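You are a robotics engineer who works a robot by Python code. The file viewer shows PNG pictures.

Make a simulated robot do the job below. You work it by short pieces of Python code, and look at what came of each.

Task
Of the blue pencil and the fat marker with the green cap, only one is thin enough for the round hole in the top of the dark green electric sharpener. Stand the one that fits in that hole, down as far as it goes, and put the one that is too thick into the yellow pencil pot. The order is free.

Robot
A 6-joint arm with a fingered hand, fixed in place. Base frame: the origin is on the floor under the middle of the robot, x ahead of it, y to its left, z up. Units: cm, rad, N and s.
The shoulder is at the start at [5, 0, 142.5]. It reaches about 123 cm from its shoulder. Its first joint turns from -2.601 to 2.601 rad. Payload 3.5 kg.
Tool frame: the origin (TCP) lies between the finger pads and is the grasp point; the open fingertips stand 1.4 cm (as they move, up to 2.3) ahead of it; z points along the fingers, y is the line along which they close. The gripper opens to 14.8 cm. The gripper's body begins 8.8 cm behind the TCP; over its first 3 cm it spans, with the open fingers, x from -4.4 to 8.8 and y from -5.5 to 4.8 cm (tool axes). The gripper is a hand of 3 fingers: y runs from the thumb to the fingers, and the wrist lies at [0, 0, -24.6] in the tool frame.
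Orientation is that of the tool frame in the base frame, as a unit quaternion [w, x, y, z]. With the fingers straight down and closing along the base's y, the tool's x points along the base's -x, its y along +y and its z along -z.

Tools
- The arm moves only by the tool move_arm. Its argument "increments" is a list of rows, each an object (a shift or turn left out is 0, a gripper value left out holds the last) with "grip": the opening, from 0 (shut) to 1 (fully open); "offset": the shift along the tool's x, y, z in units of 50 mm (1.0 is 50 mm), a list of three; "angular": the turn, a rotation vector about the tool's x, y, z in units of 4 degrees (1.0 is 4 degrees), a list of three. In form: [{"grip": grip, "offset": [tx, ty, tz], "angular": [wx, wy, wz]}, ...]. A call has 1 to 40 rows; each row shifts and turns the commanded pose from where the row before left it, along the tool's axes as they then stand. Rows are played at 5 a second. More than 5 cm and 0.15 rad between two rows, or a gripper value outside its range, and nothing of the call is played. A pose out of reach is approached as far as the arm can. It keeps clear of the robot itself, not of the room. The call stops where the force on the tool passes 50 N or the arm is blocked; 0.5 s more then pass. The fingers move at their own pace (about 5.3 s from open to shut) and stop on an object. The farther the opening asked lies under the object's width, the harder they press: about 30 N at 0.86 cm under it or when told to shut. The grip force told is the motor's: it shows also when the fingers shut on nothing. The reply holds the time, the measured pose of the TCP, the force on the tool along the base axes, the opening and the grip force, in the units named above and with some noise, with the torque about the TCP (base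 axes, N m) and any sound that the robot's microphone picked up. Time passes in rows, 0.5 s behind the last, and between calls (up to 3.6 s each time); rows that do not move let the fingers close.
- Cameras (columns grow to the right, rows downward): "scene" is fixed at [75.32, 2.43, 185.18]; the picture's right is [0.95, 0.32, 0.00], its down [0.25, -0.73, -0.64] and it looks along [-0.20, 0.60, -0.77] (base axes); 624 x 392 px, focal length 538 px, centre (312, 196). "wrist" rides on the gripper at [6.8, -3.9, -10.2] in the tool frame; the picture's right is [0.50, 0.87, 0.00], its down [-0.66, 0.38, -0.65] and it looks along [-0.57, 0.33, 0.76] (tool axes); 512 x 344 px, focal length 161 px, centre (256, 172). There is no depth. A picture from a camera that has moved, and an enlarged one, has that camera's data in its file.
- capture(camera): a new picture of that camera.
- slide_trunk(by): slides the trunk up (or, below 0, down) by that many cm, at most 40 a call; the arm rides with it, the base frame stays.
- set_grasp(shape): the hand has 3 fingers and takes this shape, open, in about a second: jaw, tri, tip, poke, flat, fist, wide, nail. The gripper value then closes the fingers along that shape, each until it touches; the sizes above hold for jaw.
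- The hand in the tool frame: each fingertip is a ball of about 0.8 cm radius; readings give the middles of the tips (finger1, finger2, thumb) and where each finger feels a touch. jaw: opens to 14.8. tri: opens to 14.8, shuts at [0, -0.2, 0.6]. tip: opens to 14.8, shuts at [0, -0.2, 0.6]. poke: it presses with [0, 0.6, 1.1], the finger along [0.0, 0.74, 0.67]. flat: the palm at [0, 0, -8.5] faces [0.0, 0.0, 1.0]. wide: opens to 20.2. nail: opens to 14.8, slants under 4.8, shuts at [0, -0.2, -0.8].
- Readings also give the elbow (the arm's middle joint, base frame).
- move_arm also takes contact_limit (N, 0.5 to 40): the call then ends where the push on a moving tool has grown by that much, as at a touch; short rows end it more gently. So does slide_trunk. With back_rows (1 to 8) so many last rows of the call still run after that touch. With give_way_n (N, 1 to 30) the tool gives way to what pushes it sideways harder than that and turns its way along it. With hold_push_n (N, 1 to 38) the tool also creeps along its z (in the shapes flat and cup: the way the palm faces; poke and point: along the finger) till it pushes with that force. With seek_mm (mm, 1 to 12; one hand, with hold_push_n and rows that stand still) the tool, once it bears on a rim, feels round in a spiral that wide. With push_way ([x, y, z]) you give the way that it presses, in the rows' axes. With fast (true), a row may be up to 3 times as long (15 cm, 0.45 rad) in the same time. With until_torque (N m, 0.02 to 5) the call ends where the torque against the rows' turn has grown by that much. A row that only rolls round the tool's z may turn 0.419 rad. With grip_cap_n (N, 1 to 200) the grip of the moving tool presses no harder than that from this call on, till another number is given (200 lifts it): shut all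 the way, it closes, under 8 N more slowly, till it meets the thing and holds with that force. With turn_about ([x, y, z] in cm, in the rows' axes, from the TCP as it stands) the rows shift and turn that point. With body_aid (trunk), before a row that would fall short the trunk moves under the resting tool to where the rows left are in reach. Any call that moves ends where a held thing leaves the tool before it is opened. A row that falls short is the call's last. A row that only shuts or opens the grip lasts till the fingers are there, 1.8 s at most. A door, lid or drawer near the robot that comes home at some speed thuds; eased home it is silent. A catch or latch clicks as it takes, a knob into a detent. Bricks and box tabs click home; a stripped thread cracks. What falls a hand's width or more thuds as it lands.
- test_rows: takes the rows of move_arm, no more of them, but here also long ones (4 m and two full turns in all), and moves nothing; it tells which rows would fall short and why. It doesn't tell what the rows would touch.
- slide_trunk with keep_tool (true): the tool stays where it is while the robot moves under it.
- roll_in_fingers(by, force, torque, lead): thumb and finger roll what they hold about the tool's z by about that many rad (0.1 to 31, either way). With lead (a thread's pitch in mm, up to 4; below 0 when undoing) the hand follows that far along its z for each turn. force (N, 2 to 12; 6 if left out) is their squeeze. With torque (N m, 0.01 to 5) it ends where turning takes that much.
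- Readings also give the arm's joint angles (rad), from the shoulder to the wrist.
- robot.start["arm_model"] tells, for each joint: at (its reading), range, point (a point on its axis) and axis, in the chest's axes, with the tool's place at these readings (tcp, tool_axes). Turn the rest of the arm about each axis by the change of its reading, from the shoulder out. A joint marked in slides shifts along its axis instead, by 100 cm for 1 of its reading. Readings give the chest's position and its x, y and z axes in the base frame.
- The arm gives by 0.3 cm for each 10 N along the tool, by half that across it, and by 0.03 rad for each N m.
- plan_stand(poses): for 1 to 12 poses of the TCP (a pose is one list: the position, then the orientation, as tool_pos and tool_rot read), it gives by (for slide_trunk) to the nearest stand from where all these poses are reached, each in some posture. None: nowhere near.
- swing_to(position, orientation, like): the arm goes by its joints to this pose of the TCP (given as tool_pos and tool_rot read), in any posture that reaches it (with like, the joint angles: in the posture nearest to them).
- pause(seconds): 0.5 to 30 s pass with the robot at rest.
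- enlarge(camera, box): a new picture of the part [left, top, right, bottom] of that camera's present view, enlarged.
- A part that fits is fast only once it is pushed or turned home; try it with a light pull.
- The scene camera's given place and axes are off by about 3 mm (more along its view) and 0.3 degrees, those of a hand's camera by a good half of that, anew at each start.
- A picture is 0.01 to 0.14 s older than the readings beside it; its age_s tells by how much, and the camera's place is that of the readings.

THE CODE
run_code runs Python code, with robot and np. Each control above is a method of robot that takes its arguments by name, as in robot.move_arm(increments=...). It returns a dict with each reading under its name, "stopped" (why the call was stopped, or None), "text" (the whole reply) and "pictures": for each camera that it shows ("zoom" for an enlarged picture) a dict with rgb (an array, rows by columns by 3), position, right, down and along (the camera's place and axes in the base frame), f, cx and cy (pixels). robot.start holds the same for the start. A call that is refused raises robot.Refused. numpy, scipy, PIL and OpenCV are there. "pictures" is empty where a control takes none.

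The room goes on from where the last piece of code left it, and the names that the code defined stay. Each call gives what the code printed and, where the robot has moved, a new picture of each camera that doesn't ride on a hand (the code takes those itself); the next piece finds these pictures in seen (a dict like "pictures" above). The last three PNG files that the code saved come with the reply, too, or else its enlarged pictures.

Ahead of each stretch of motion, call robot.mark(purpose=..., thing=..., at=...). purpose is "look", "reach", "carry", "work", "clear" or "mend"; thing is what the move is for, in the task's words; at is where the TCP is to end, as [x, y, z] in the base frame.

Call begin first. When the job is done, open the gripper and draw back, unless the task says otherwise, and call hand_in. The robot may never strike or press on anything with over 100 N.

Request:
begin()

```text
The code runs in /workdir/runs/start0.
clock: 0.0
tool_pos: [62.75, 10.93, 117.77]
tool_rot: [0.0, 0.001, 1.0, 0.0]
wrist_force: [-0.2, 0.4, -0.5]
wrist_torque: [0.01, 0.0, 0.01]
width: 14.77
finger_force: 0.1
shape: jaw
fingertips: [[7.09, 4.1, 0.67], [-7.16, 4.11, 0.57], [0.05, -8.19, 0.59]]
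joint angles: [-0.188, 0.0, 0.073, 0.073, 0.0, -1.571, -1.382]
elbow: [53.0, 9.1, 142.56]
trunk travel left (down, up): [-94.0, 3.0]
chest position: [0.02, 0.02, 142.5]
chest axes: [[1.0, -0.0002, 0.0], [0.0002, 1.0, -0.0001], [0.0, 0.0001, 1.0]]
at 0 s; pictures: scene
```

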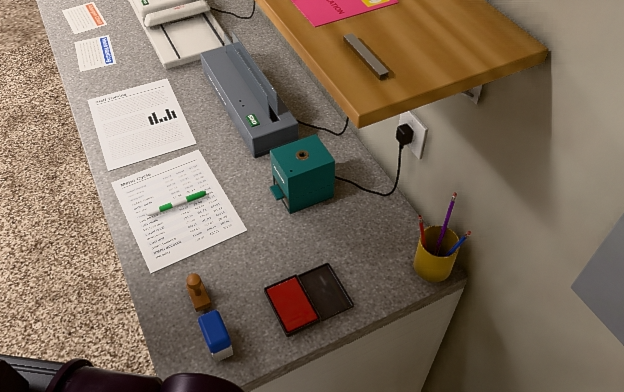

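```python
import json
print({k:v for k,v in robot.start.items() if k!='pictures'})
p=robot.start['pictures']['scene']
print({k:v for k,v in p.items() if k!='rgb'})
from PIL import Image
z=robot.enlarge(camera='scene',box=[390,180,500,290]); print(z['text'])
Image.fromarray(z['pictures']['zoom']['rgb']).save('a.png')
Z1=z['pictures']['zoom']
z=robot.enlarge(camera='scene',box=[255,125,355,225])
Image.fromarray(z['pictures']['zoom']['rgb']).save('b.png')
Z2=z['pictures']['zoom']
z=robot.capture(camera='wrist')
W0=z['pictures']['wrist']
Image.fromarray(z['pictures']['wrist']['rgb']).resize((1024,688),Image.LANCZOS).save('c.png')
print({k:v for k,v in Z1.items() if k!='rgb'},Z1['rgb'].shape)
print({k:v for k,v in W0.items() if k!='rgb'})
```

```text
{'stopped': None, 'text': 'clock: 0.0\ntool_pos: [62.75, 10.93, 117.77]\ntool_rot: [0.0, 0.001, 1.0, 0.0]\nwrist_force: [-0.2, 0.4, -0.5]\nwrist_torque: [0.01, 0.0, 0.01]\nwidth: 14.77\nfinger_force: 0.1\nshape: jaw\nfingertips: [[7.09, 4.1, 0.67], [-7.16, 4.11, 0.57], [0.05, -8.19, 0.59]]\njoint angles: [-0.188, 0.0, 0.073, 0.073, 0.0, -1.571, -1.382]\nelbow: [53.0, 9.1, 142.56]\ntrunk travel left (down, up): [-94.0, 3.0]\nchest position: [0.02, 0.02, 142.5]\nchest axes: [[1.0, -0.0002, 0.0], [0.0002, 1.0, -0.0001], [0.0, 0.0001, 1.0]]', 'clock': 0.0, 'tool_pos': [62.75, 10.93, 117.77], 'tool_rot': [0.0, 0.001, 1.0, 0.0], 'wrist_force': [-0.2, 0.4, -0.5], 'wrist_torque': [0.01, 0.0, 0.01], 'width': 14.77, 'finger_force': 0.1, 'shape': 'jaw', 'fingertips': [[7.09, 4.1, 0.67], [-7.16, 4.11, 0.57], [0.05, -8.19, 0.59]], 'joint angles': [-0.188, 0.0, 0.073, 0.073, 0.0, -1.571, -1.382], 'elbow': [53.0, 9.1, 142.56], 'trunk travel left (down, up)': [-94.0, 3.0], 'chest position': [0.02, 0.02, 142.5], 'chest axes': [[1.0, -0.0002, 0.0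], [0.0002, 1.0, -0.0001], [0.0, 0.0001, 1.0]], 'arm_model': {'at': [-0.1878, 0.0, 0.07418, 0.07418, -0.00017, -1.5708, -1.38282], 'range': [[-2.56563, 2.56563], [0.0, 0.0], [0.0, 0.27925], [0.0, 0.27925], [-2.86234, 2.86234], [-2.00713, 2.00713], [-3.00197, 3.00197]], 'point': [[5.0, -0.01, -10.99], [5.01, -0.01, 0.01], [43.73, 7.35, 0.01], [52.98, 9.11, 0.01], [52.98, 9.11, 0.01], [62.8, 10.97, 0.01], [62.8, 10.97, -6.49]], 'axis': [[0.0, 0.0001, -1.0], [0.0, 0.0, 0.0], [0.9824, 0.1867, 0.0], [0.9824, 0.1867, 0.0], [0.9824, 0.1867, 0.0], [0.1867, -0.9824, 0.0], [-0.0001, 0.0, -1.0]], 'slides': [False, False, True, True, False, False, False], 'tcp': [62.8, 10.97, -24.56], 'tool_axes': [[-1.0, 0.0003, 0.0001], [0.0003, 1.0, 0.0], [-0.0001, 0.0, -1.0]]}}
{'position': array([ 75.32,   2.43, 185.18]), 'right': array([0.9479, 0.3187, 0.    ]), 'down': array([ 0.246 , -0.7318, -0.6356]), 'along': array([-0.2025,  0.6024, -0.772 ]), 'f': 538.5, 'cx': 312.0, 'cy': 196.0, 'age_s': 0.062}
3.56 times; it has an f, cx and cy of its own
{'position': array([ 75.32,   2.43, 185.18]), 'right': array([0.9479, 0.3187, 0.    ]), 'down': array([ 0.246 , -0.7318, -0.6356]), 'along': array([-0.2025,  0.6024, -0.772 ]), 'f': 1919.0, 'cx': -162.0, 'cy': 57.0, 'age_s': 0.062} (392, 624, 3)
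{'position': array([ 56.08,   6.97, 128.17]), 'right': array([-0.4998,  0.8662, -0.0013]), 'down': array([0.655 , 0.379 , 0.6537]), 'along': array([ 0.5667,  0.3258, -0.7568]), 'f': 161.4, 'cx': 256.0, 'cy': 172.0, 'age_s': 0.019}
at 0 s; pictures: a.png, b.png, c.png
```

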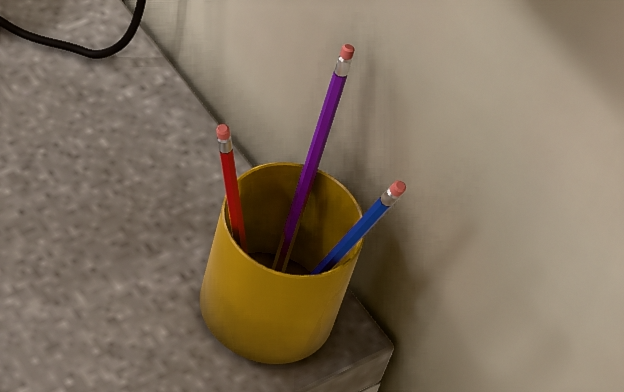

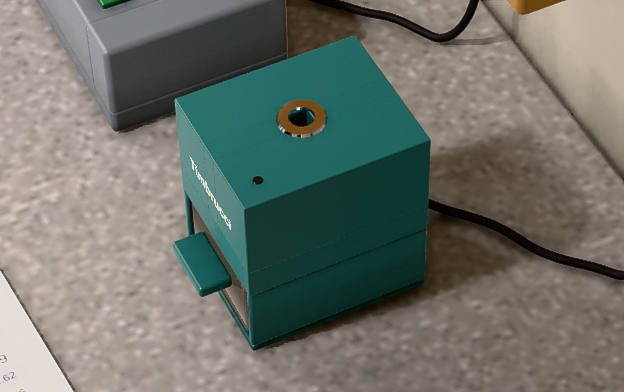

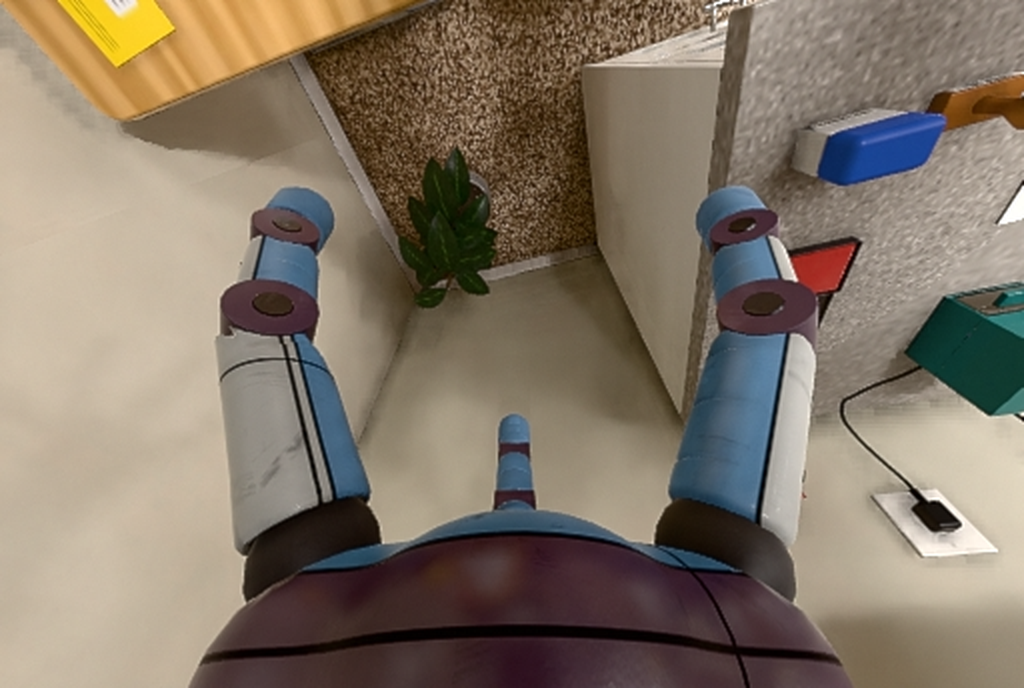

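```python
def zoom(cam,box,name=None):
    z=robot.enlarge(camera=cam,box=box)['pictures']['zoom']
    if name: Image.fromarray(z['rgb']).save(name)
    return z
def ray(p,u,v):
    d=np.array(p['right'])*(u-p['cx'])/p['f']+np.array(p['down'])*(v-p['cy'])/p['f']+np.array(p['along'])
    return np.array(p['position'],float),d/np.linalg.norm(d)
def hit(p,u,v,z):
    o,d=ray(p,u,v); return o+d*(z-o[2])/d[2]
def proj(p,X):
    d=np.array(X,float)-np.array(p['position']); 
    M=np.array([p['right'],p['down'],p['along']]).T
    a=np.linalg.solve(M,d)
    return np.array([p['cx']+p['f']*a[0]/a[2],p['cy']+p['f']*a[1]/a[2]])
def tri(*obs):
    A=np.zeros((3,3));b=np.zeros(3);R=[]
    for p,u,v in obs:
        o,d=ray(p,u,v);M=np.eye(3)-np.outer(d,d);A+=M;b+=M@o;R.append((o,M))
    X=np.linalg.solve(A,b)
    return X,[round(float(np.linalg.norm(M@(X-o))),3) for o,M in R]
np.set_printoptions(precision=3,suppress=True)
S0=robot.start['pictures']['scene']
Z3=zoom('scene',[135,170,225,235],'a.png')
Z4=zoom('scene',[160,250,380,392],'b.png')
W1=zoom('wrist',[330,0,512,230],'c.png')
print(W1['rgb'].shape)
```

```text
(344, 512, 3)
at 0 s; pictures: a.png, b.png, c.png
```

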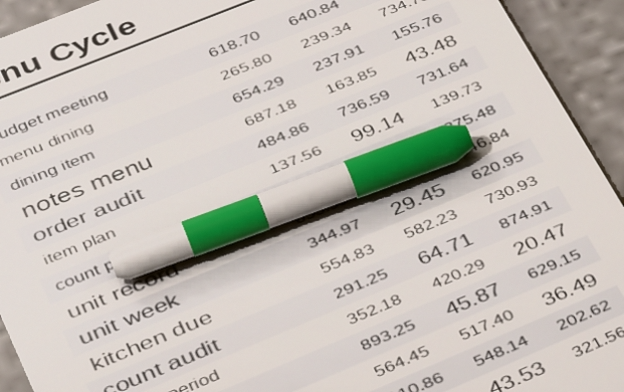

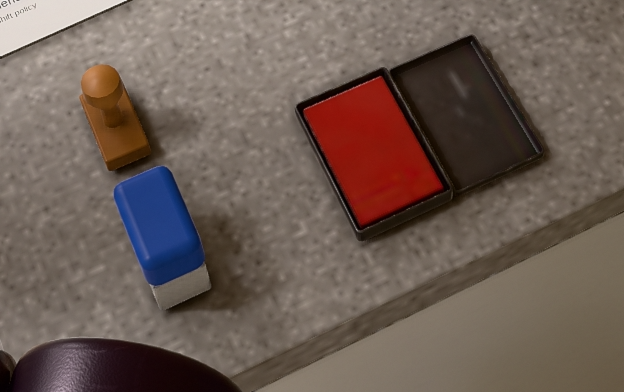

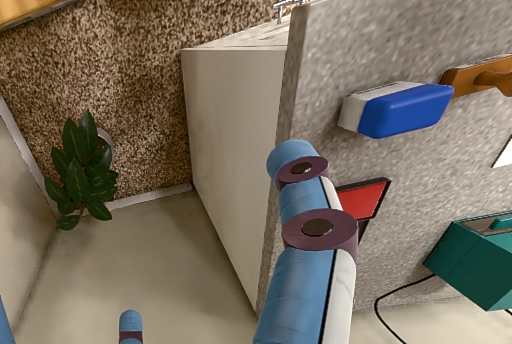

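```python
print(tri((Z4,296,106),(W1,390,178)))
print(tri((S0,151,272),(W1,492,166)))
print(tri((Z4,161,309),(W1,344,97)))
print(tri((Z4,210,289),(W1,337,125)))
print(tri((Z2,252,349),(W1,453,221)))
print(tri((Z2,424,284),(W1,423,263)))
print(tri((Z2,430,140),(W1,486,310)))
W2=zoom('wrist',[400,120,512,290],'a.png')
Z5=zoom('scene',[330,60,560,200],'b.png')
Image.fromarray(S0['rgb']).resize((1248,784),Image.LANCZOS).save('c.png')
```

```text
(array([49.007, 50.475, 90.892]), [0.155, 0.155])
(array([ 43.311,  34.9  , 112.247]), [5.495, 5.495])
(array([46.196, 33.751, 90.38 ]), [0.044, 0.044])
(array([48.704, 35.969, 90.648]), [0.112, 0.112])
(array([47.299, 69.905, 90.441]), [0.129, 0.129])
(array([54.963, 77.81 , 90.191]), [0.241, 0.241])
(array([ 54.981,  77.867, 102.266]), [0.136, 0.136])
at 0 s; pictures: a.png, b.png, c.png
```

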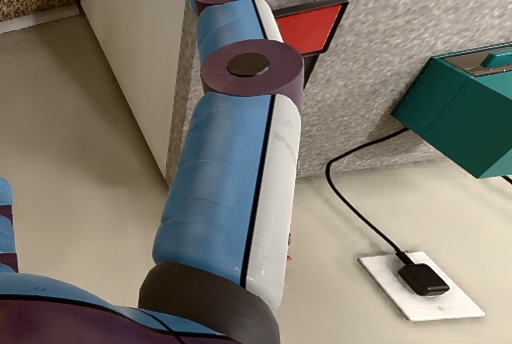

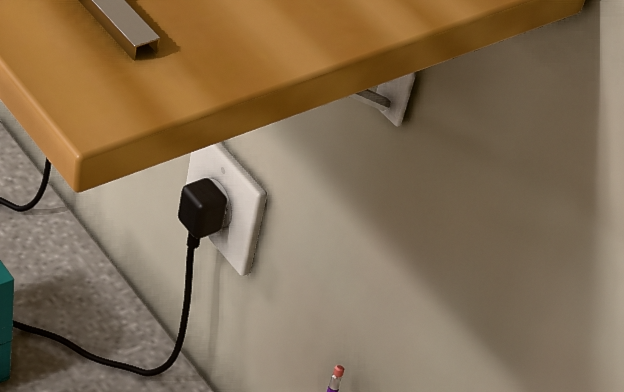

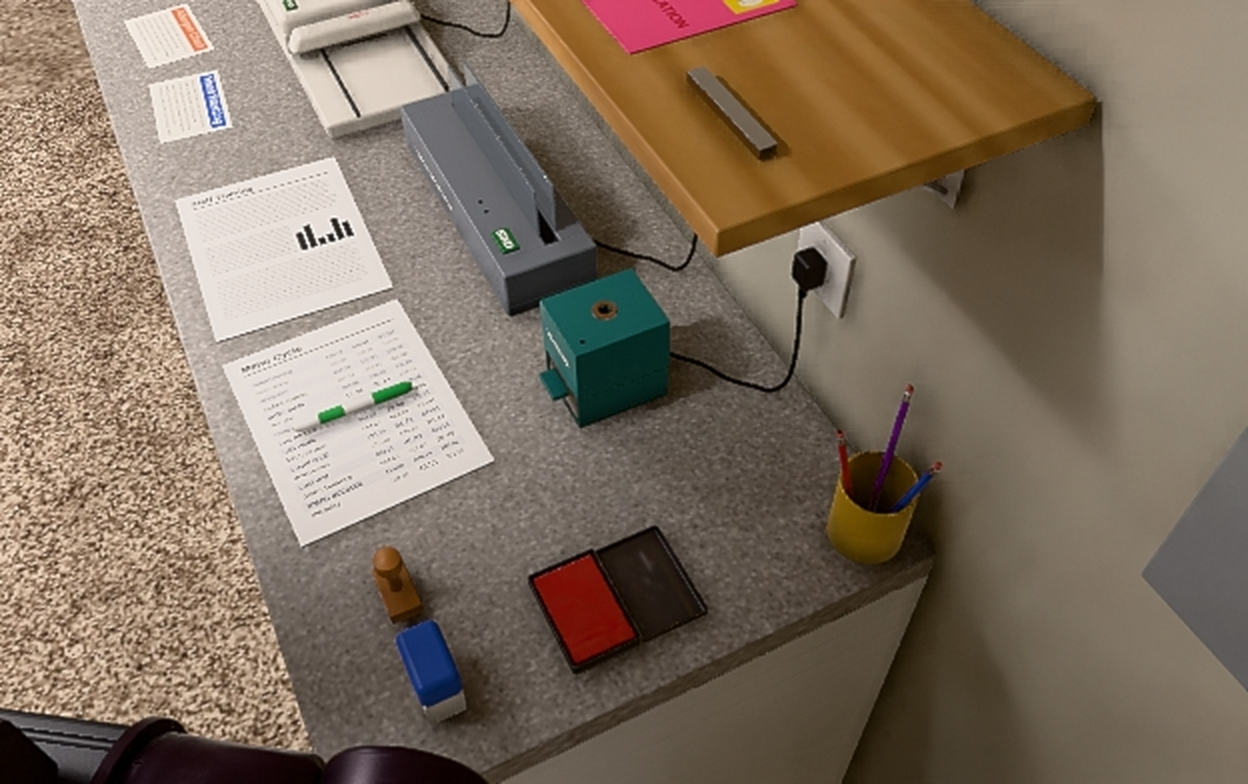

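```python
T=90.1
def S2(u,v,z): return hit(S0,u/2,v/2,z)
print('counter back corner',S2(933,556,T),'back edge',S2(800,385,T),S2(620,150,T))
print('counter front edge',S2(75,0,T),S2(308,735,T))
print('near edge',S2(490,768,T))
print('marker',hit(Z3,112,270,T+.8),hit(Z3,474,139,T+.8), hit(Z3,352,178,T+.8))
print('hole',hit(Z2,301.5,117,102.4))
for uv in [(175,99),(357,37),(430,140),(246,208)]: print(hit(Z2,*uv,102.2))
print('paper',[S2(*uv,T) for uv in [(223,366),(397,299),(494,460),(302,545)]])
a=S2(933,556,T);b=S2(620,150,T);w=(b-a)/np.linalg.norm(b-a);n=np.array([w[1],-w[0],0]);print(w,n,n@a)
def hitplane(p,u,v,n,c):
    o,d=ray(p,u,v);return o+d*(c-n@o)/(n@d)
for off in (0,1,2):
    c=hitplane(S0,1098/2,97/2,n,n@a+off);c2=hitplane(S0,1093/2,122/2,n,n@a+off);print('shelf wall corner',c,c2, 'front',S2(718,232,c[2]),S2(718,256,c2[2]),S2(525,0,c[2]))
for h in (99,100,101):
    P=np.array([hit(Z1,*uv,h) for uv in [(224,205),(285,162),(363,226),(303,276),(250,168),(340,185),(345,261),(245,255)]])
    A=np.c_[2*P[:,:2],np.ones(len(P))];s=np.linalg.lstsq(A,(P[:,:2]**2).sum(1),rcond=None)[0];print(h,s[:2],np.sqrt(s[2]+s[0]**2+s[1]**2))
P=np.array([hit(Z1,*uv,T) for uv in [(201,305),(210,332),(240,356),(275,364),(310,355),(330,333)]])
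A=np.c_[2*P[:,:2],np.ones(len(P))];s=np.linalg.lstsq(A,(P[:,:2]**2).sum(1),rcond=None)[0];print(s[:2],np.sqrt(s[2]+s[0]**2+s[1]**2))
```

```text
counter back corner [87.021 66.168 90.1  ] back edge [69.228 84.059 90.1  ] [ 35.834 118.133  90.1  ]
counter front edge [-61.012 126.64   90.1  ] [36.068 29.344 90.1  ]
near edge [52.882 31.824 90.1  ]
marker [17.782 59.312 90.9  ] [27.607 69.189 90.9  ] [24.11  66.011 90.9  ]
hole [ 48.05   77.105 102.4  ]
[ 40.971  76.364 102.2  ]
[ 48.894  84.148 102.2  ]
[ 55.104  77.873 102.2  ]
[ 47.4    70.141 102.2  ]
paper [array([ 4.779, 65.436, 90.1  ]), array([19.165, 81.772, 90.1  ]), array([40.035, 63.043, 90.1  ]), array([25.596, 46.883, 90.1  ])]
[-0.702  0.712  0.   ] [0.712 0.702 0.   ] 108.42933764631334
shelf wall corner [ 85.514  67.698 143.802] [ 85.768  67.44  142.105] front [ 65.774  47.555 143.802] [ 65.928  47.428 142.105] [ 46.301  66.676 143.802]
shelf wall corner [ 85.706  68.928 143.022] [ 85.965  68.665 141.293] front [ 65.594  48.406 143.022] [ 65.751  48.276 141.293] [ 45.754  67.887 143.022]
shelf wall corner [ 85.898  70.158 142.242] [ 86.162  69.89  140.482] front [ 65.414  49.256 142.242] [ 65.574  49.124 140.482] [ 45.207  69.098 142.242]
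99 [79.741 66.821] 3.7487325083614786
100 [79.689 66.073] 3.705233639616803
101 [79.638 65.326] 3.661734770872376
[79.892 66.749] 3.808697052523453
at 0 s; pictures: none, as the robot has not moved
```

```python
def up(p,name,s=2): Image.fromarray(p['rgb']).resize((p['rgb'].shape[1]*s,p['rgb'].shape[0]*s),Image.LANCZOS).save(name)
Z6=zoom('scene',[392,210,496,275]);up(Z6,'a.png')
Z7=zoom('scene',[262,128,345,180]);up(Z7,'b.png')
Z8=zoom('scene',[440,150,624,392],'c.png')
pc=np.array([79.8,66.8])
def pencil(p,top,low):
    o,d1=ray(p,*top);_,d2=ray(p,*low);N=np.cross(d1,d2);N/=np.linalg.norm(N)
    def circ(z,r):
        th=np.linspace(0,2*np.pi,3601);P=np.c_[pc[0]+r*np.cos(th),pc[1]+r*np.sin(th),np.full_like(th,z)];e=(P-o)@N
        return P[:-1][e[:-1]*e[1:]<0]
    for B in circ(90.5,3.4):
        for Rr in circ(99.1,3.1):
            a=(Rr-B)/np.linalg.norm(Rr-B)
            s=np.linalg.lstsq(np.c_[a,-d1],o-B,rcond=None)[0]
            print(B,Rr,'len',round(s[0],1),'top',B+a*s[0],'tilt',round(np.degrees(np.arccos(a[2])),1))
print('blue');pencil(Z1,(400,185),(318,271))
print('purple');pencil(Z1,(348,48),(289,235))
print('red');pencil(Z1,(222,128),(238,231))
```

```text
blue
[82.04  69.358 90.5  ] [82.122 64.746 99.1  ] len 36.4 top [ 82.346  52.139 122.607] tilt 28.2
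[82.04  69.358 90.5  ] [82.859 66.299 99.1  ] len 20.1 top [ 83.839  62.643 109.378] tilt 20.2
[79.239 63.447 90.5  ] [82.122 64.746 99.1  ] len 16.0 top [ 84.271  65.715 105.513] tilt 20.2
[79.239 63.447 90.5  ] [82.859 66.299 99.1  ] len 14.3 top [ 84.545  67.627 103.103] tilt 28.2
purple
[80.12  70.185 90.5  ] [80.076 69.888 99.1  ] len 20.0 top [ 80.017  69.494 110.493] tilt 2.0
[80.12  70.185 90.5  ] [79.659 63.703 99.1  ] len 150.0 top [ 73.71  -20.019 210.183] tilt 37.1
[79.664 63.403 90.5  ] [80.076 69.888 99.1  ] len 18.2 top [ 80.361  74.377 105.054] tilt 37.1
[79.664 63.403 90.5  ] [79.659 63.703 99.1  ] len 25.8 top [ 79.651  64.303 116.274] tilt 2.0
red
at 0 s; pictures: a.png, b.png, c.png
```

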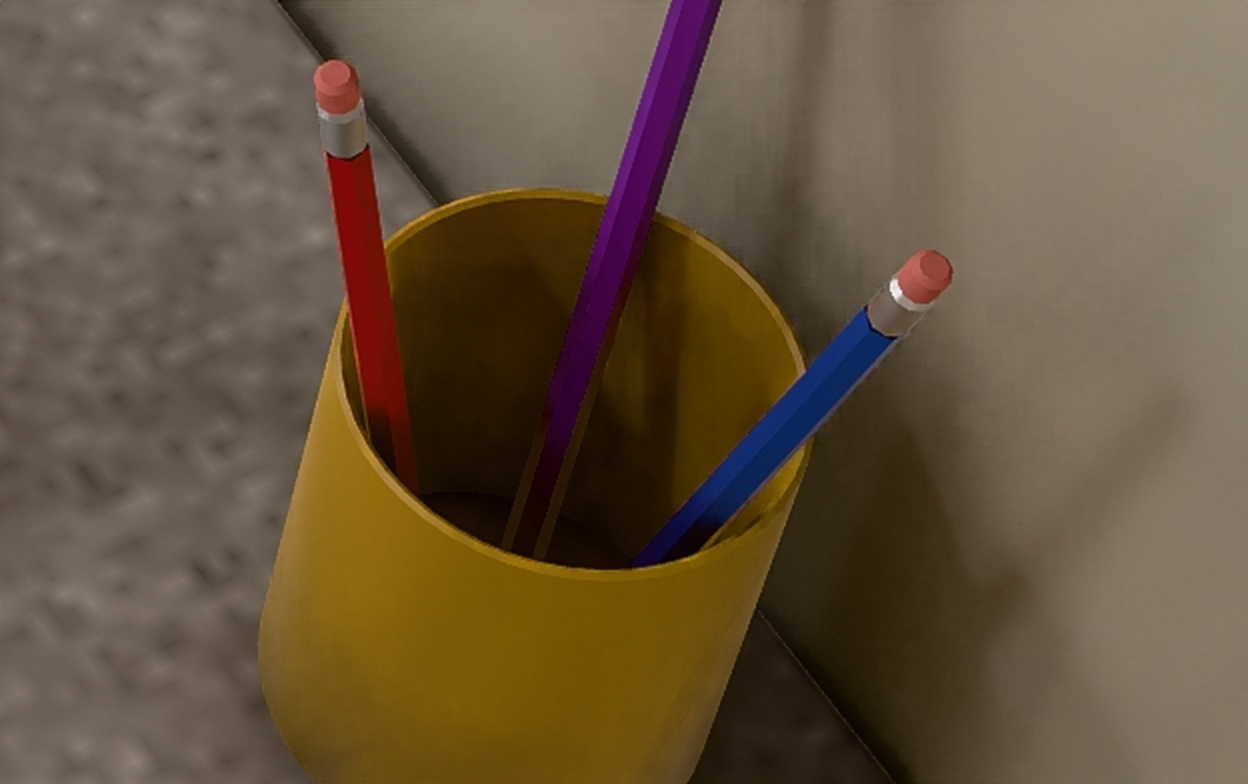

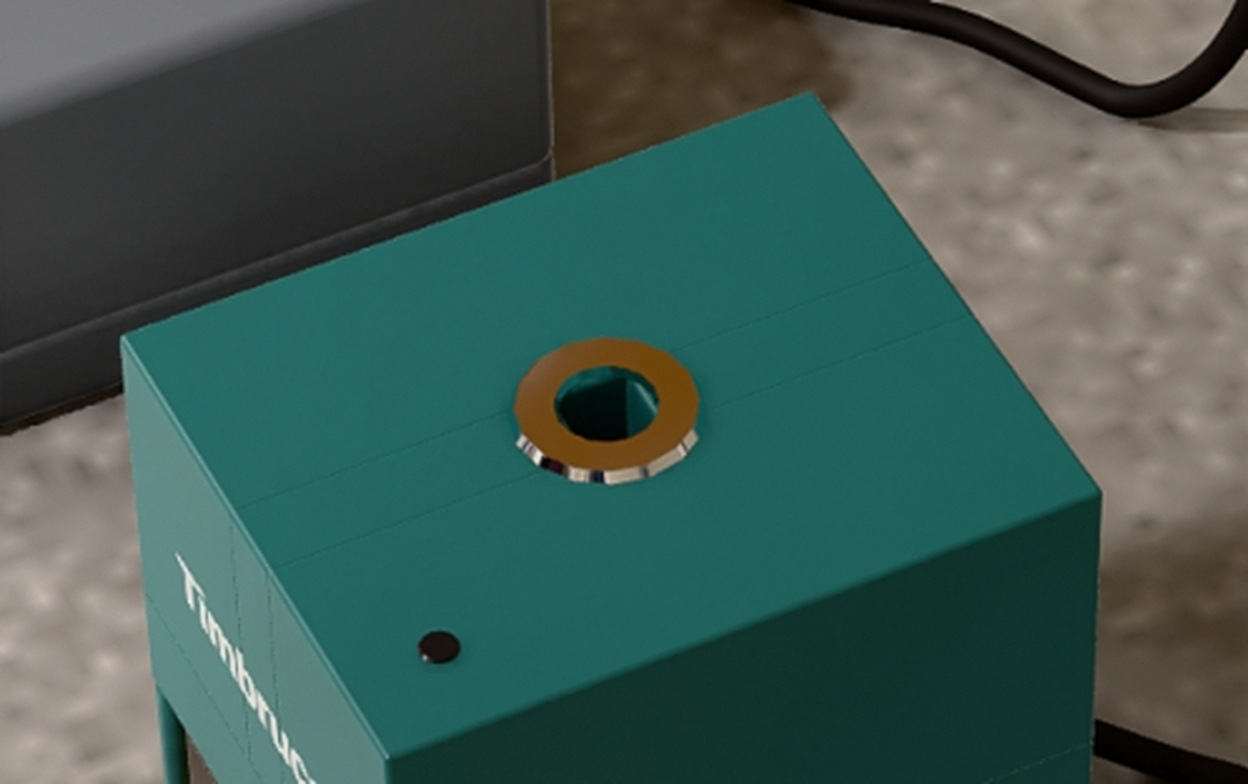

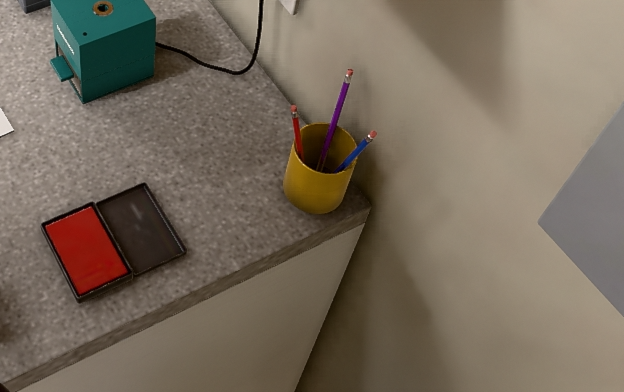

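```python
from scipy.spatial.transform import Rotation as Rot, Slerp
from scipy.optimize import least_squares
AM=robot.start['arm_model']
def q2R(q): return Rot.from_quat([q[1],q[2],q[3],q[0]]).as_matrix()
def R2q(R):
    q=Rot.from_matrix(R).as_quat(); return [q[3],q[0],q[1],q[2]]
def fk(c):  # c: yaw, trunk z, slide, roll, pitch, roll
    q=[c[0],0,c[2],c[2],c[3],c[4],c[5]]
    p=np.array(AM['tcp'],float);R=np.array(AM['tool_axes'],float).T
    for i in range(6,-1,-1):
        ax=np.array(AM['axis'][i],float);d=q[i]-AM['at'][i]
        if np.linalg.norm(ax)<.5: continue
        ax/=np.linalg.norm(ax)
        if AM['slides'][i]: p=p+ax*100*d
        else:
            Q=Rot.from_rotvec(ax*d).as_matrix();o=np.array(AM['point'][i]);p=o+Q@(p-o);R=Q@R
    return p+np.array([0,0,c[1]]),Rot.from_matrix(R).as_matrix()
def ik(p,R,c0):
    def f(c):
        a,B=fk(c);return np.r_[a-p,30*Rot.from_matrix(B@R.T).as_rotvec()]
    return least_squares(f,c0,x_scale=[1,50,.3,1,1,1]).x
def cfg(r):
    j=r['joint angles'];return np.array([j[0],r['chest position'][2],(j[2]+j[3])/2,j[4],j[5],j[6]])
def side(az,pitch,roll=0):
    az,pitch,roll=np.radians([az,pitch,roll])
    z=np.array([np.cos(az)*np.cos(pitch),np.sin(az)*np.cos(pitch),-np.sin(pitch)])
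    y=np.array([np.sin(az),-np.cos(az),0]);x=np.cross(y,z)
    return np.c_[x,y,z]@Rot.from_rotvec([0,0,roll]).as_matrix()
def rows_from(p,R,poses,grips=None):
    rows=[]
    for i,(a,B) in enumerate(poses):
        r={'offset':(R.T@(a-p)/5).tolist(),'angular':(Rot.from_matrix(R.T@B).as_rotvec()/np.radians(4)).tolist()}
        if grips is not None: r['grip']=float(grips[i])
        rows.append(r);p,R=a,B
    return rows
def rowmax(rows): return max(np.linalg.norm(r['offset'])*5 for r in rows),max(np.linalg.norm(r['angular'])*np.radians(4) for r in rows)
def ease(N):
    t=np.arange(1,N+1)/N; return t*t*(3-2*t)
def pose(r): return np.array(r['tool_pos'],float),q2R(r['tool_rot'])
last=robot.start
c0=cfg(last);print(fk(c0),pose(last))
G=np.array([83.3,64.5,104.0]);Rg=side(60,8,13)
Pp=G-Rg[:,2]*10
c1=ik(Pp,Rg,[-.5,108,.1,1.3,-.5,0.3]);print(Pp,c1)
poses=[fk(c0+(c1-c0)*s) for s in ease(36)]
for a,B in poses[::3]: print(a,B[:,2],'wrist',a-24.6*B[:,2])
rows=rows_from(*pose(last),poses,np.linspace(1,.3,36));print(rowmax(rows))
print(robot.test_rows(increments=rows)['text'])
print(robot.plan_stand(poses=[list(G)+R2q(Rg),[48,77,118]+R2q(side(78,8))]))
print('stamp top',tri((Z4,158,170),(W1,450,90)), hit(Z4,101,82,97))
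```

```text
(array([ 62.56 ,  10.941, 117.94 ]), array([[-1.   ,  0.001, -0.   ],
       [ 0.001,  1.   ,  0.   ],
       [ 0.   ,  0.   , -1.   ]])) (array([ 62.75,  10.93, 117.77]), array([[-1.   ,  0.002,  0.   ],
       [ 0.002,  1.   ,  0.   ],
       [ 0.   ,  0.   , -1.   ]]))
[ 78.349  55.924 105.392] [ -0.518 108.807   0.132   1.299  -0.546   0.46 ]
[ 62.621  11.071 117.864] [ 0.001  0.003 -1.   ] wrist [ 62.587  10.986 142.463]
[ 63.46   12.914 116.824] [ 0.025  0.051 -0.998] wrist [ 62.837  11.667 141.384]
[ 65.051  16.658 114.94 ] [ 0.07   0.146 -0.987] wrist [ 63.318  13.057 139.213]
[ 67.055  21.887 112.762] [ 0.127  0.278 -0.952] wrist [ 63.932  15.04  136.183]
[ 69.162  28.052 110.784] [ 0.186  0.429 -0.884] wrist [ 64.584  17.494 132.527]
[ 71.151  34.49  109.3  ] [ 0.243  0.577 -0.78 ] wrist [ 65.186  20.288 128.48 ]
[ 72.925  40.548 108.338] [ 0.295  0.702 -0.648] wrist [ 65.673  23.27  124.277]
[ 74.472  45.734 107.715] [ 0.344  0.791 -0.506] wrist [ 66.009  26.269 120.151]
[ 75.808  49.808 107.182] [ 0.391  0.842 -0.372] wrist [ 66.19   29.1   116.338]
[ 76.919  52.758 106.586] [ 0.434  0.861 -0.264] wrist [ 66.243  31.565 113.071]
[ 77.756  54.693 105.961] [ 0.469  0.863 -0.188] wrist [ 66.22   33.463 110.586]
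[ 78.248  55.723 105.497] [ 0.491  0.859 -0.147] wrist [ 66.179  34.595 109.116]
(np.float64(2.323324233391409), np.float64(0.11436570731990221))
would fall short: row 3, 4, 5, 6, 7, 8, 9, 10, 11, 12, 13, 14, 15, 16, 17, 18, 19, 20, 21, 22, 23, 24, 25, 26, 27, 28, 29, 30, 31, 32, 33, 34 (row 3: the arm can't take that pose from this posture; short by 0.8 cm and 0.017 rad; no clear posture reaches the last pose from here; with body_aid the robot looks for a place from which the rows are in reach)
fingertips at the last pose, as now bent (base frame): [[83.9, 54.4, 111.3], [80.1, 54.4, 97.6], [71.8, 60.7, 107.2]]
{'stopped': None, 'text': 'by: None', 'by': None, 'pictures': {}}
stamp top (array([41.683, 41.365, 93.742]), [1.195, 1.195]) [37.58  44.814 97.   ]
at 0 s; pictures: scene
```

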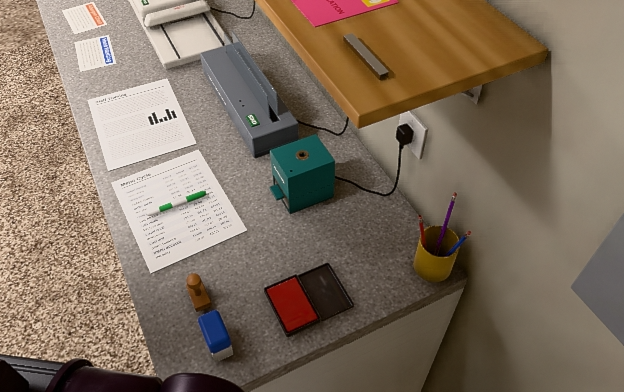

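```python
for rows in ([{'offset':[0,0,.1]}],[{'offset':[0,0,.2]}]*10,[{'offset':[0,0,1]}]*8,[{'offset':[0,0,-.2]}]*5,[{'offset':[0,1,0]}]*4,[{'offset':[-1,0,0]}]*4,[{'angular':[0,-2,0]}]*8):
    print(rows[0],len(rows));print('  ',robot.test_rows(increments=rows)['text'].split('\n')[0])
c2=c1.copy();c2[1]=c0[1]
poses=[fk(c0+(c2-c0)*s) for s in ease(36)]
rows=rows_from(*fk(c0),poses);print(robot.test_rows(increments=rows))
print(robot.plan_stand(poses=[list(G)+R2q(Rg)]))
print(robot.plan_stand(poses=[list(Pp)+R2q(Rg)]))
for dz in (0.5,1,2,4,8): print(dz,robot.plan_stand(poses=[list(G)+R2q(Rg),list(G+[0,0,dz])+R2q(Rg)]))
```

```text
{'offset': [0, 0, 0.1]} 1
   would fall short: row 1 (row 1: the arm can't take that pose from this posture; short by 0.5 cm and 0.0 rad; no clear posture reaches the last pose from here; with body_aid the robot looks for a place from which the rows are in reach)
{'offset': [0, 0, 0.2]} 10
   would fall short: row 1, 2, 3, 4, 5, 6, 7, 8, 9, 10 (row 1: the arm can't take that pose from this posture; short by 1.0 cm and 0.0 rad; the last pose is in reach with the trunk moved by -10.0 cm; with body_aid the robot looks for a place from which the rows are in reach)
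{'offset': [0, 0, 1]} 8
   would fall short: row 1, 2, 3, 4, 5, 6, 7, 8 (row 1: the arm can't take that pose from this posture; short by 5.0 cm and 0.0 rad; the last pose is in reach with the trunk moved by -40.0 cm; with body_aid the robot looks for a place from which the rows are in reach)
{'offset': [0, 0, -0.2]} 5
   would fall short: row 1, 2, 3, 4, 5 (row 1: the arm can't take that pose from this posture; short by 1.0 cm and 0.0 rad; no clear posture reaches the last pose from here; with body_aid the robot looks for a place from which the rows are in reach)
{'offset': [0, 1, 0]} 4
   every row is in reach
{'offset': [-1, 0, 0]} 4
   every row is in reach
{'angular': [0, -2, 0]} 8
   would fall short: row 2, 3, 4, 5, 6, 7, 8 (row 2: the arm can't take that pose from this posture; short by 0.2 cm and 0.14 rad; no clear posture reaches the last pose from here; with body_aid the robot looks for a place from which the rows are in reach)
{'stopped': None, 'text': 'every row is in reach\nfingertips at the last pose, as now bent (base frame): [[84.1, 54.4, 144.9], [80.4, 54.3, 131.2], [72.1, 60.7, 140.8]]', 'every row is in reach': '', 'fingertips at the last pose, as now bent (base frame)': [[84.1, 54.4, 144.9], [80.4, 54.3, 131.2], [72.1, 60.7, 140.8]], 'pictures': {}}
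{'stopped': None, 'text': 'by: None', 'by': None, 'pictures': {}}
{'stopped': None, 'text': 'by: None', 'by': None, 'pictures': {}}
0.5 {'stopped': None, 'text': 'by: None', 'by': None, 'pictures': {}}
1 {'stopped': None, 'text': 'by: None', 'by': None, 'pictures': {}}
2 {'stopped': None, 'text': 'by: None', 'by': None, 'pictures': {}}
4 {'stopped': None, 'text': 'by: None', 'by': None, 'pictures': {}}
8 {'stopped': None, 'text': 'by: None', 'by': None, 'pictures': {}}
at 0 s; pictures: scene
```

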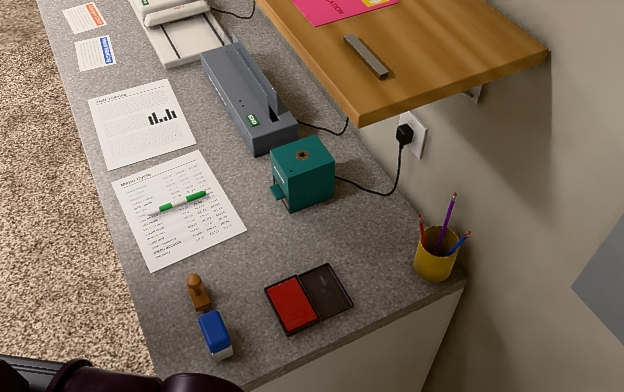

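```python
n=np.array([.712,.702,0]);w=np.array([-.702,.712,0])
def handpts(g):
    r=.8+7.4*g;P=[]
    for a in np.radians([30,150,270]):
        u=np.array([np.cos(a),np.sin(a),0])
        P+=[u*(r+.8)+[0,0,1.4],u*(max(r+.8,5))+[0,0,-4],u*5+[0,0,-9]]
    P+=[[x,y,z] for x in(-4.4,8.8) for y in(-5.5,4.8) for z in(-8.8,-13.6)]
    P+=[[x,y,-24.6] for x in(-5,5) for y in(-5,5)]
    return np.array(P,float)
def boxd(P,lo,hi):
    Q=np.c_[P@n,P@w,P[:,2]];return np.linalg.norm(np.maximum(0,np.maximum(np.array(lo)-Q,Q-np.array(hi))),axis=1).min()
BOX={'counter':([46,-14.5,0],[110,200,90.2]),'wall':([108.4,-200,0],[200,200,300]),'shelf':([79,-14,139],[110,200,145]),'stamps':([54,-9,90],[62,9,99]),'sharp':([80,16.5,90],[94.5,26,102.5]),'binder':([78,33,90],[95,75,103])}
def clear(poses,grips):
    return {k:round(min(boxd(handpts(g)@B.T+a,*b) for (a,B),g in zip(poses,grips)),1) for k,b in BOX.items()}
def sm(t,a=0,b=1):
    t=np.clip((t-a)/(b-a),0,1);return t*t*(3-2*t)
h=np.array([np.cos(np.radians(60)),np.sin(np.radians(60)),0])
Pp=G-9*h
c1=ik(Pp,Rg,c1);print(c1)
def path1(ca,cb,N=32):
    out=[];gr=[]
    for t in np.arange(1,N+1)/N:
        s=np.array([sm(t,.2,1),1,sm(t,.1,1),sm(t,.05,1),sm(t,0,.7),sm(t,0,.95)])
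        out.append(fk(ca+(cb-ca)*s));gr.append(1-.68*min(1,t/.7))
    return out,gr
ca=c0.copy();ca[1]=c1[1]
poses,gr=path1(ca,c1);print(clear(poses,gr),rowmax(rows_from(*fk(ca),poses)))
for a,B in poses[::3]:print(a)
```

```text
[ -0.524 107.415   0.136   1.296  -0.539   0.464]
{'counter': np.float64(9.5), 'wall': np.float64(10.0), 'shelf': np.float64(23.4), 'stamps': np.float64(11.7), 'sharp': np.float64(27.5), 'binder': np.float64(43.9)} (np.float64(2.9157053639127817), np.float64(0.14588707011978702))
[62.705 10.968 82.855]
[64.579 11.897 82.954]
[68.381 14.707 83.693]
[73.093 19.689 85.773]
[77.475 26.1   89.335]
[80.692 32.714 93.662]
[82.352 38.95  97.585]
[ 82.237  44.956 100.252]
[ 80.83   50.515 101.942]
[ 79.566  54.54  103.261]
[ 78.853  56.561 103.95 ]
at 0 s; pictures: none, as the robot has not moved
```

```python
def show(r):
    print('stopped',r['stopped'],'pos',r['tool_pos'],'rot',r['tool_rot'],'F',r['wrist_force'],'T',r['wrist_torque'],'w',r['width'],'ff',r['finger_force'],'q',r['joint angles'],'chest',r['chest position'])
robot.mark(purpose='reach',thing='blue pencil',at=Pp.round(1).tolist())
last=robot.slide_trunk(by=float(c1[1]-c0[1]));print(last['text'])
ca=cfg(last);print(fk(ca)[0])
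cb=c1.copy();cb[1]=ca[1]
poses,gr=path1(ca,cb);rows=rows_from(*fk(ca),poses,gr)
t=robot.test_rows(increments=rows)['text'];print(t,clear(poses,gr))
if last['stopped'] is None and t.startswith('every') and abs(ca[1]-c1[1])<1:
    last=robot.move_arm(increments=rows);print(last['text'])
    WA=robot.capture(camera='wrist')['pictures']['wrist'];up(WA,'a.png')
```

```text
clock: 4.4
tool_pos: [62.73, 10.95, 82.84]
tool_rot: [0.0, 0.001, 1.0, 0.0]
wrist_force: [0.2, -0.8, 0.9]
wrist_torque: [-0.01, -0.03, 0.03]
width: 14.77
finger_force: 0.0
shape: jaw
fingertips: [[7.09, 4.1, 0.67], [-7.16, 4.11, 0.57], [0.05, -8.19, 0.59]]
joint angles: [-0.187, 0.0, 0.073, 0.073, 0.0, -1.571, -1.382]
elbow: [52.96, 8.77, 107.23]
trunk travel left (down, up): [-58.9, 38.1]
chest position: [-0.06, 0.06, 107.25]
chest axes: [[1.0, 0.0, 0.0], [0.0, 1.0, -0.0001], [0.0, 0.0001, 1.0]]
[62.571 10.883 82.69 ]
every row is in reach
fingertips at the last pose, as now bent (base frame): [[84.5, 55.3, 109.8], [80.8, 55.2, 96.1], [72.4, 61.5, 105.7]] {'counter': np.float64(9.3), 'wall': np.float64(10.0), 'shelf': np.float64(23.6), 'stamps': np.float64(11.7), 'sharp': np.float64(27.5), 'binder': np.float64(43.9)}
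clock: 11.1
tool_pos: [79.05, 56.88, 104.07]
tool_rot: [-0.39, 0.693, 0.302, 0.527]
wrist_force: [-0.2, 0.3, 0.6]
wrist_torque: [0.03, 0.0, 0.01]
width: 4.62
finger_force: 0.0
shape: jaw
fingertips: [[2.69, 1.54, 0.64], [-2.66, 1.58, 0.62], [0.04, -3.25, 0.55]]
joint angles: [-0.525, 0.0, 0.136, 0.136, 1.292, -0.539, 0.468]
elbow: [58.32, 30.82, 107.47]
joints allow a turn about the tool's z of: [2.443, -3.491]
trunk travel left (down, up): [-58.9, 38.1]
chest position: [0.05, -0.0, 107.41]
chest axes: [[1.0, 0.0, 0.0001], [0.0, 1.0, -0.0001], [-0.0001, 0.0001, 1.0]]
at 11 s; pictures: scene, a.png
```

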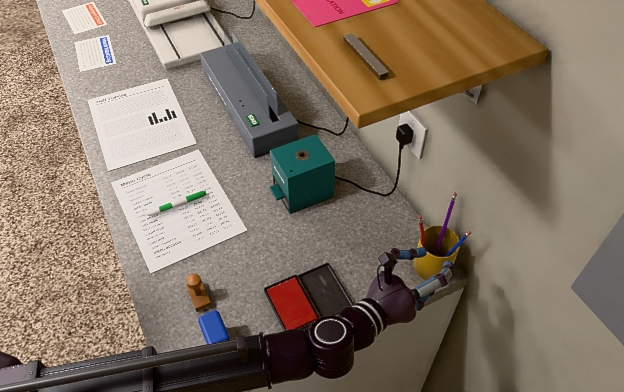

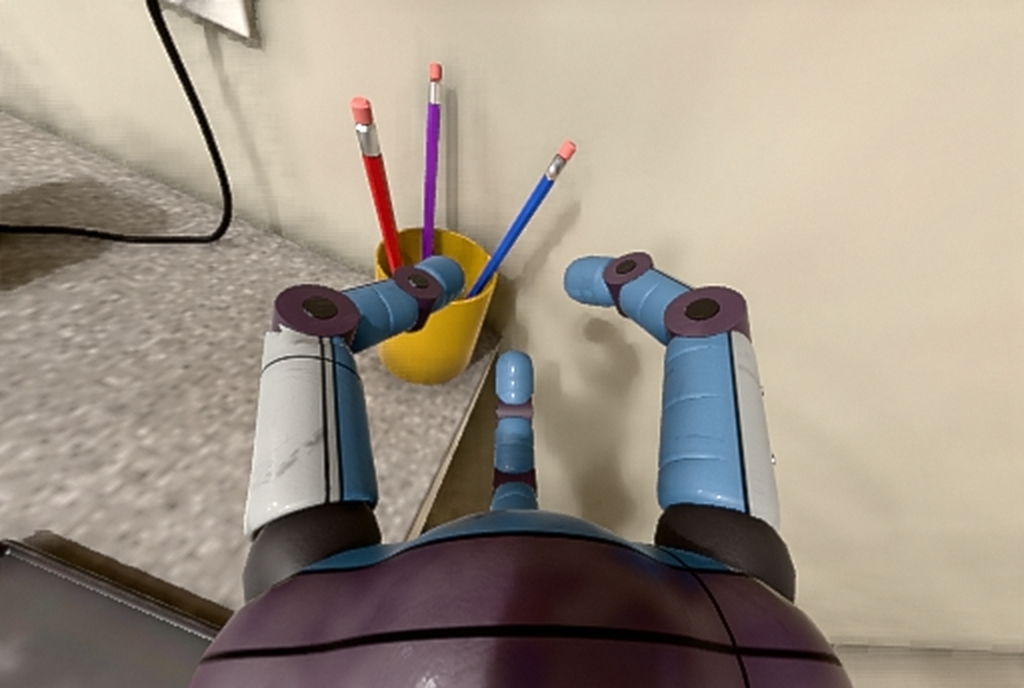

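```python
WB=zoom('wrist',[160,20,320,200]);up(WB,'a.png')
WC=zoom('wrist',[215,62,315,158]);up(WC,'b.png')
Z9=zoom('scene',[350,210,500,330]);up(Z9,'c.png')
print('blue top',tri((Z6,932/2,267/2),(WA,570/2,144/2)))
print('blue ferrule',tri((Z6,882/2,322/2),(WA,550/2,177/2)))
print('red top',tri((Z6,335/2,75/2),(WA,360/2,102/2)))
print('purple top',tri((Z1,348,48),(WA,436/2,66/2)))
```

```text
blue top (array([ 83.991,  63.136, 108.558]), [0.118, 0.118])
blue ferrule (array([ 83.606,  63.182, 106.949]), [0.108, 0.108])
red top (array([ 75.065,  64.033, 108.43 ]), [0.073, 0.073])
purple top (array([ 80.239,  71.233, 108.469]), [0.122, 0.122])
at 11 s; pictures: a.png, b.png, c.png
```

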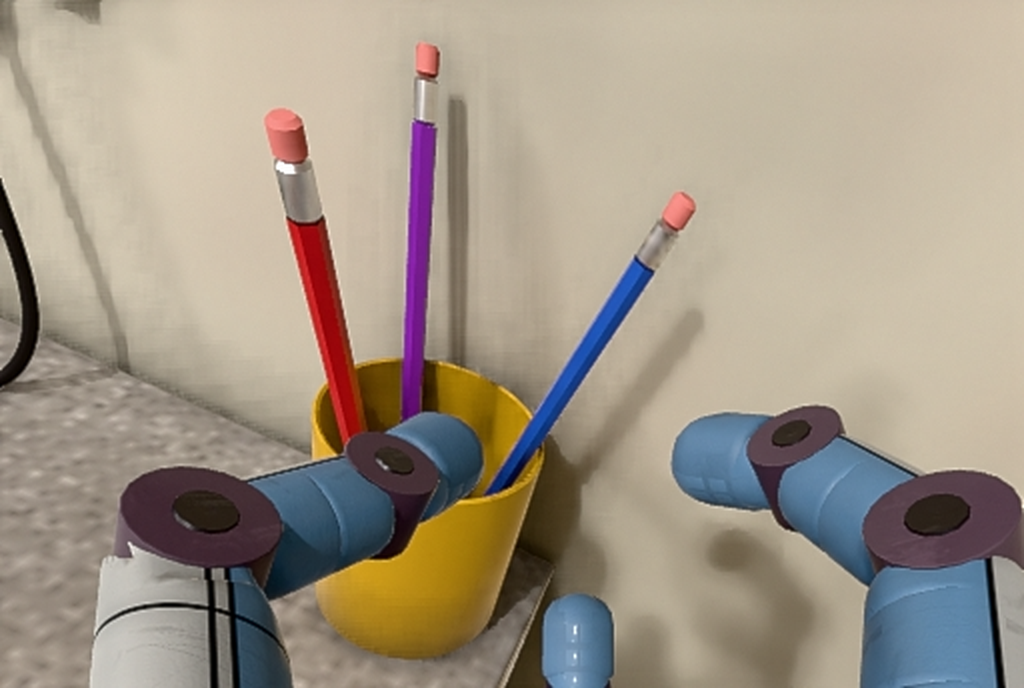

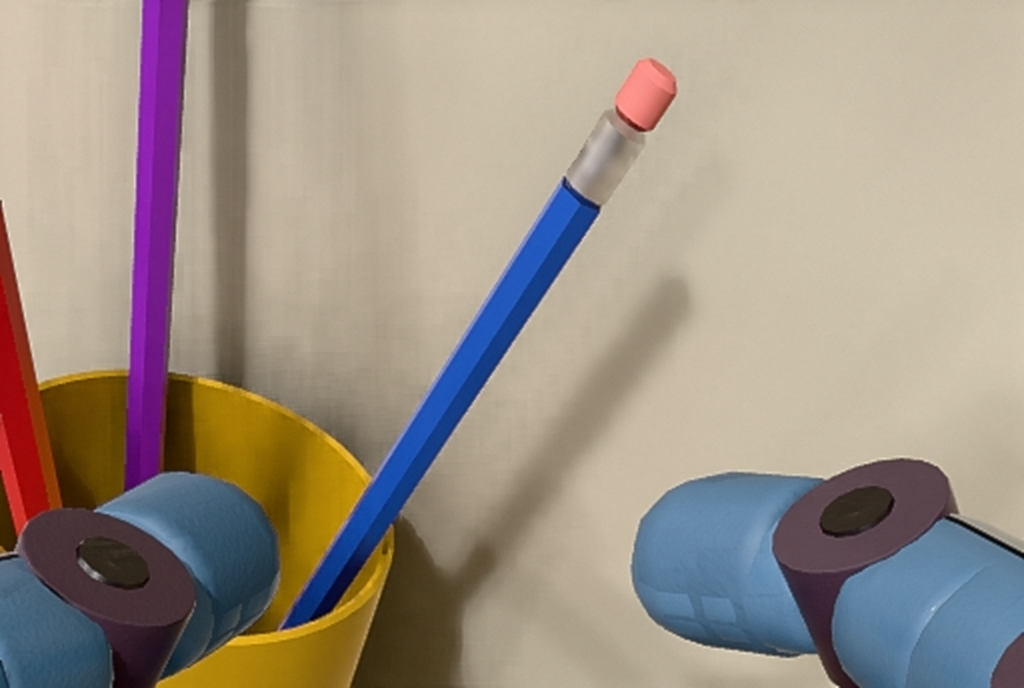

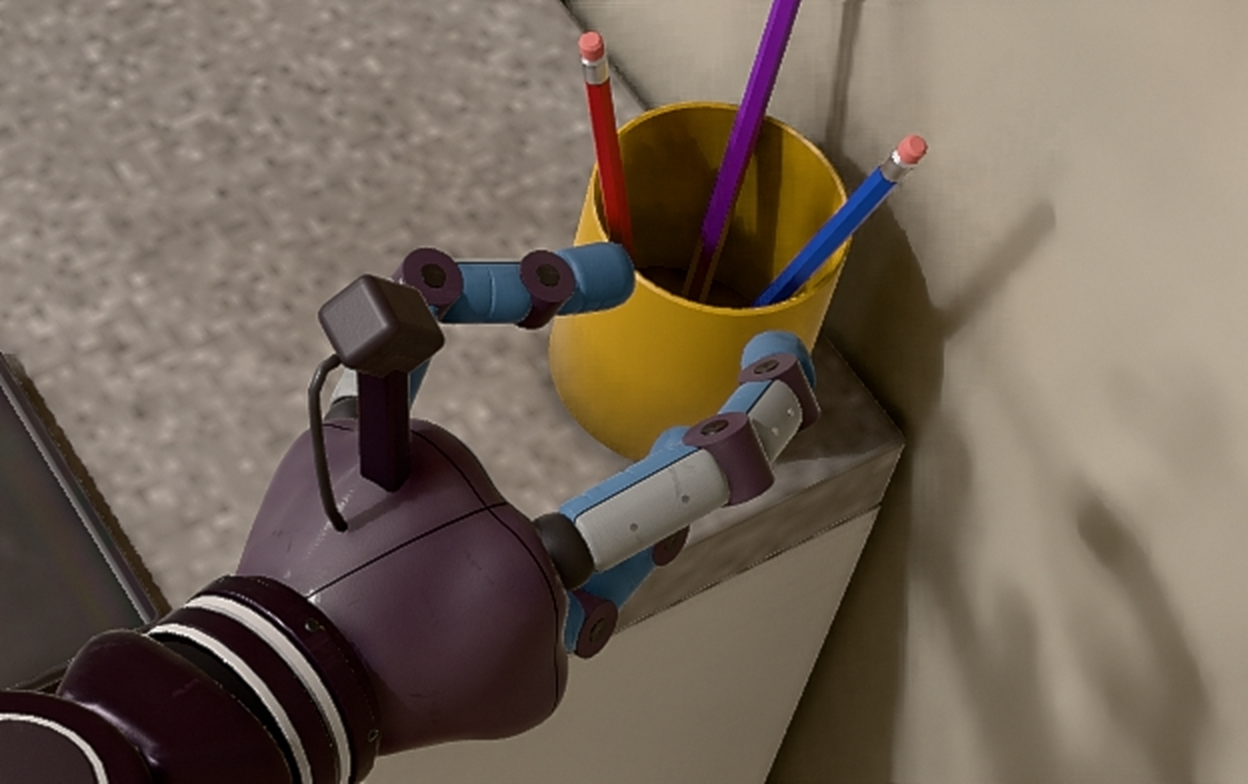

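```python
def plane(p,a,b,s=2):
    o,d1=ray(p,a[0]/s,a[1]/s);_,d2=ray(p,b[0]/s,b[1]/s);N=np.cross(d1,d2);N/=np.linalg.norm(N);return N,N@o
N1,k1=plane(Z6,(882,322),(668,553));N2,k2=plane(WC,(582,193),(309,613))
ax=np.cross(N1,N2);print('angle',np.degrees(np.arcsin(np.linalg.norm(ax))));ax/=np.linalg.norm(ax);ax*=np.sign(ax[2])
for z in (108.5,104.5,99.1,90.5): print(np.linalg.solve(np.array([N1,N2,[0,0,1]]),[k1,k2,z]))
print(ax,np.degrees(np.arccos(ax[2])),np.degrees(np.arctan2(ax[1],ax[0])))
print(tri((Z6,932/2,267/2),(WC,657/2,69/2)),tri((Z6,882/2,322/2),(WC,582/2,192/2)))
p,R=pose(last)
for t in last['fingertips']: print('tip',p+R@t,proj(Z9,p+R@t)*2,proj(WC,p+R@t)*2,proj(WB,p+R@t)*2)
for nm,a,b in [('thumb mid',(432,274),(207,511)),('thumb dist',(546,274),(394,460)),('f1 mid',(714,427),(937,513)),('f1 dist',(766,367),(790,433))]:
    X,e=tri((Z9,a[0]/2,a[1]/2),(WB,b[0]/2,b[1]/2));print(nm,R.T@(X-p),e)
print('corner',tri((Z9,903/2,438/2),(WB,553/2,566/2)))
def circ(P):
    A=np.c_[2*P[:,:2],np.ones(len(P))];s=np.linalg.lstsq(A,(P[:,:2]**2).sum(1),rcond=None)[0];return s[:2],np.sqrt(s[2]+s[0]**2+s[1]**2)
for hh in (98.5,99,99.5,100):
    print(hh,circ(np.array([hit(Z6,u/2,v/2,hh) for u,v in [(335,345),(400,232),(545,187),(700,231),(790,323),(810,440),(745,544),(610,582),(470,541),(365,445)]])),
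      circ(np.array([hit(WB,u/2,v/2,hh) for u,v in [(312,415),(326,383),(395,358),(470,371),(520,399),(545,445),(520,488),(480,504)]])))
```

```text
angle 19.72781329909658
[ 83.568  62.48  108.5  ]
[ 82.815  63.037 104.5  ]
[81.798 63.788 99.1  ]
[80.178 64.984 90.5  ]
[ 0.183 -0.135  0.974] 13.176550036935927 -36.452933090283736
(array([ 83.984,  63.111, 108.596]), [0.112, 0.112]) (array([ 83.611,  63.212, 106.907]), [0.111, 0.111])
tip [ 81.35   56.658 106.233] [761.264 364.582] [691.125 544.399] [703.089 450.858]
tip [ 79.966  56.58  101.065] [674.327 453.905] [445.616 857.472] [572.142 617.841]
tip [ 76.639  59.023 104.752] [593.003 276.372] [177.928 541.142] [429.366 449.121]
thumb mid [-0.001 -5.805 -3.413] [0.055, 0.055]
thumb dist [ 0.521 -3.882 -1.01 ] [0.104, 0.104]
f1 mid [ 5.216  2.261 -4.019] [0.113, 0.113]
f1 dist [ 4.274  1.861 -0.706] [0.119, 0.119]
corner (array([87.138, 65.816, 90.713]), [0.204, 0.204])
98.5 (array([79.888, 67.153]), np.float64(3.8496192749250935)) (array([80.563, 67.363]), np.float64(4.175352693037766))
99 (array([79.861, 66.78 ]), np.float64(3.827413349251285)) (array([80.281, 66.755]), np.float64(4.029768568454874))
99.5 (array([79.835, 66.406]), np.float64(3.8052074235780364)) (array([79.999, 66.147]), np.float64(3.8841844438731257))
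100 (array([79.809, 66.033]), np.float64(3.783001497902231)) (array([79.716, 65.539]), np.float64(3.7386003192911947))
at 11 s; pictures: none, as the robot has not moved
```

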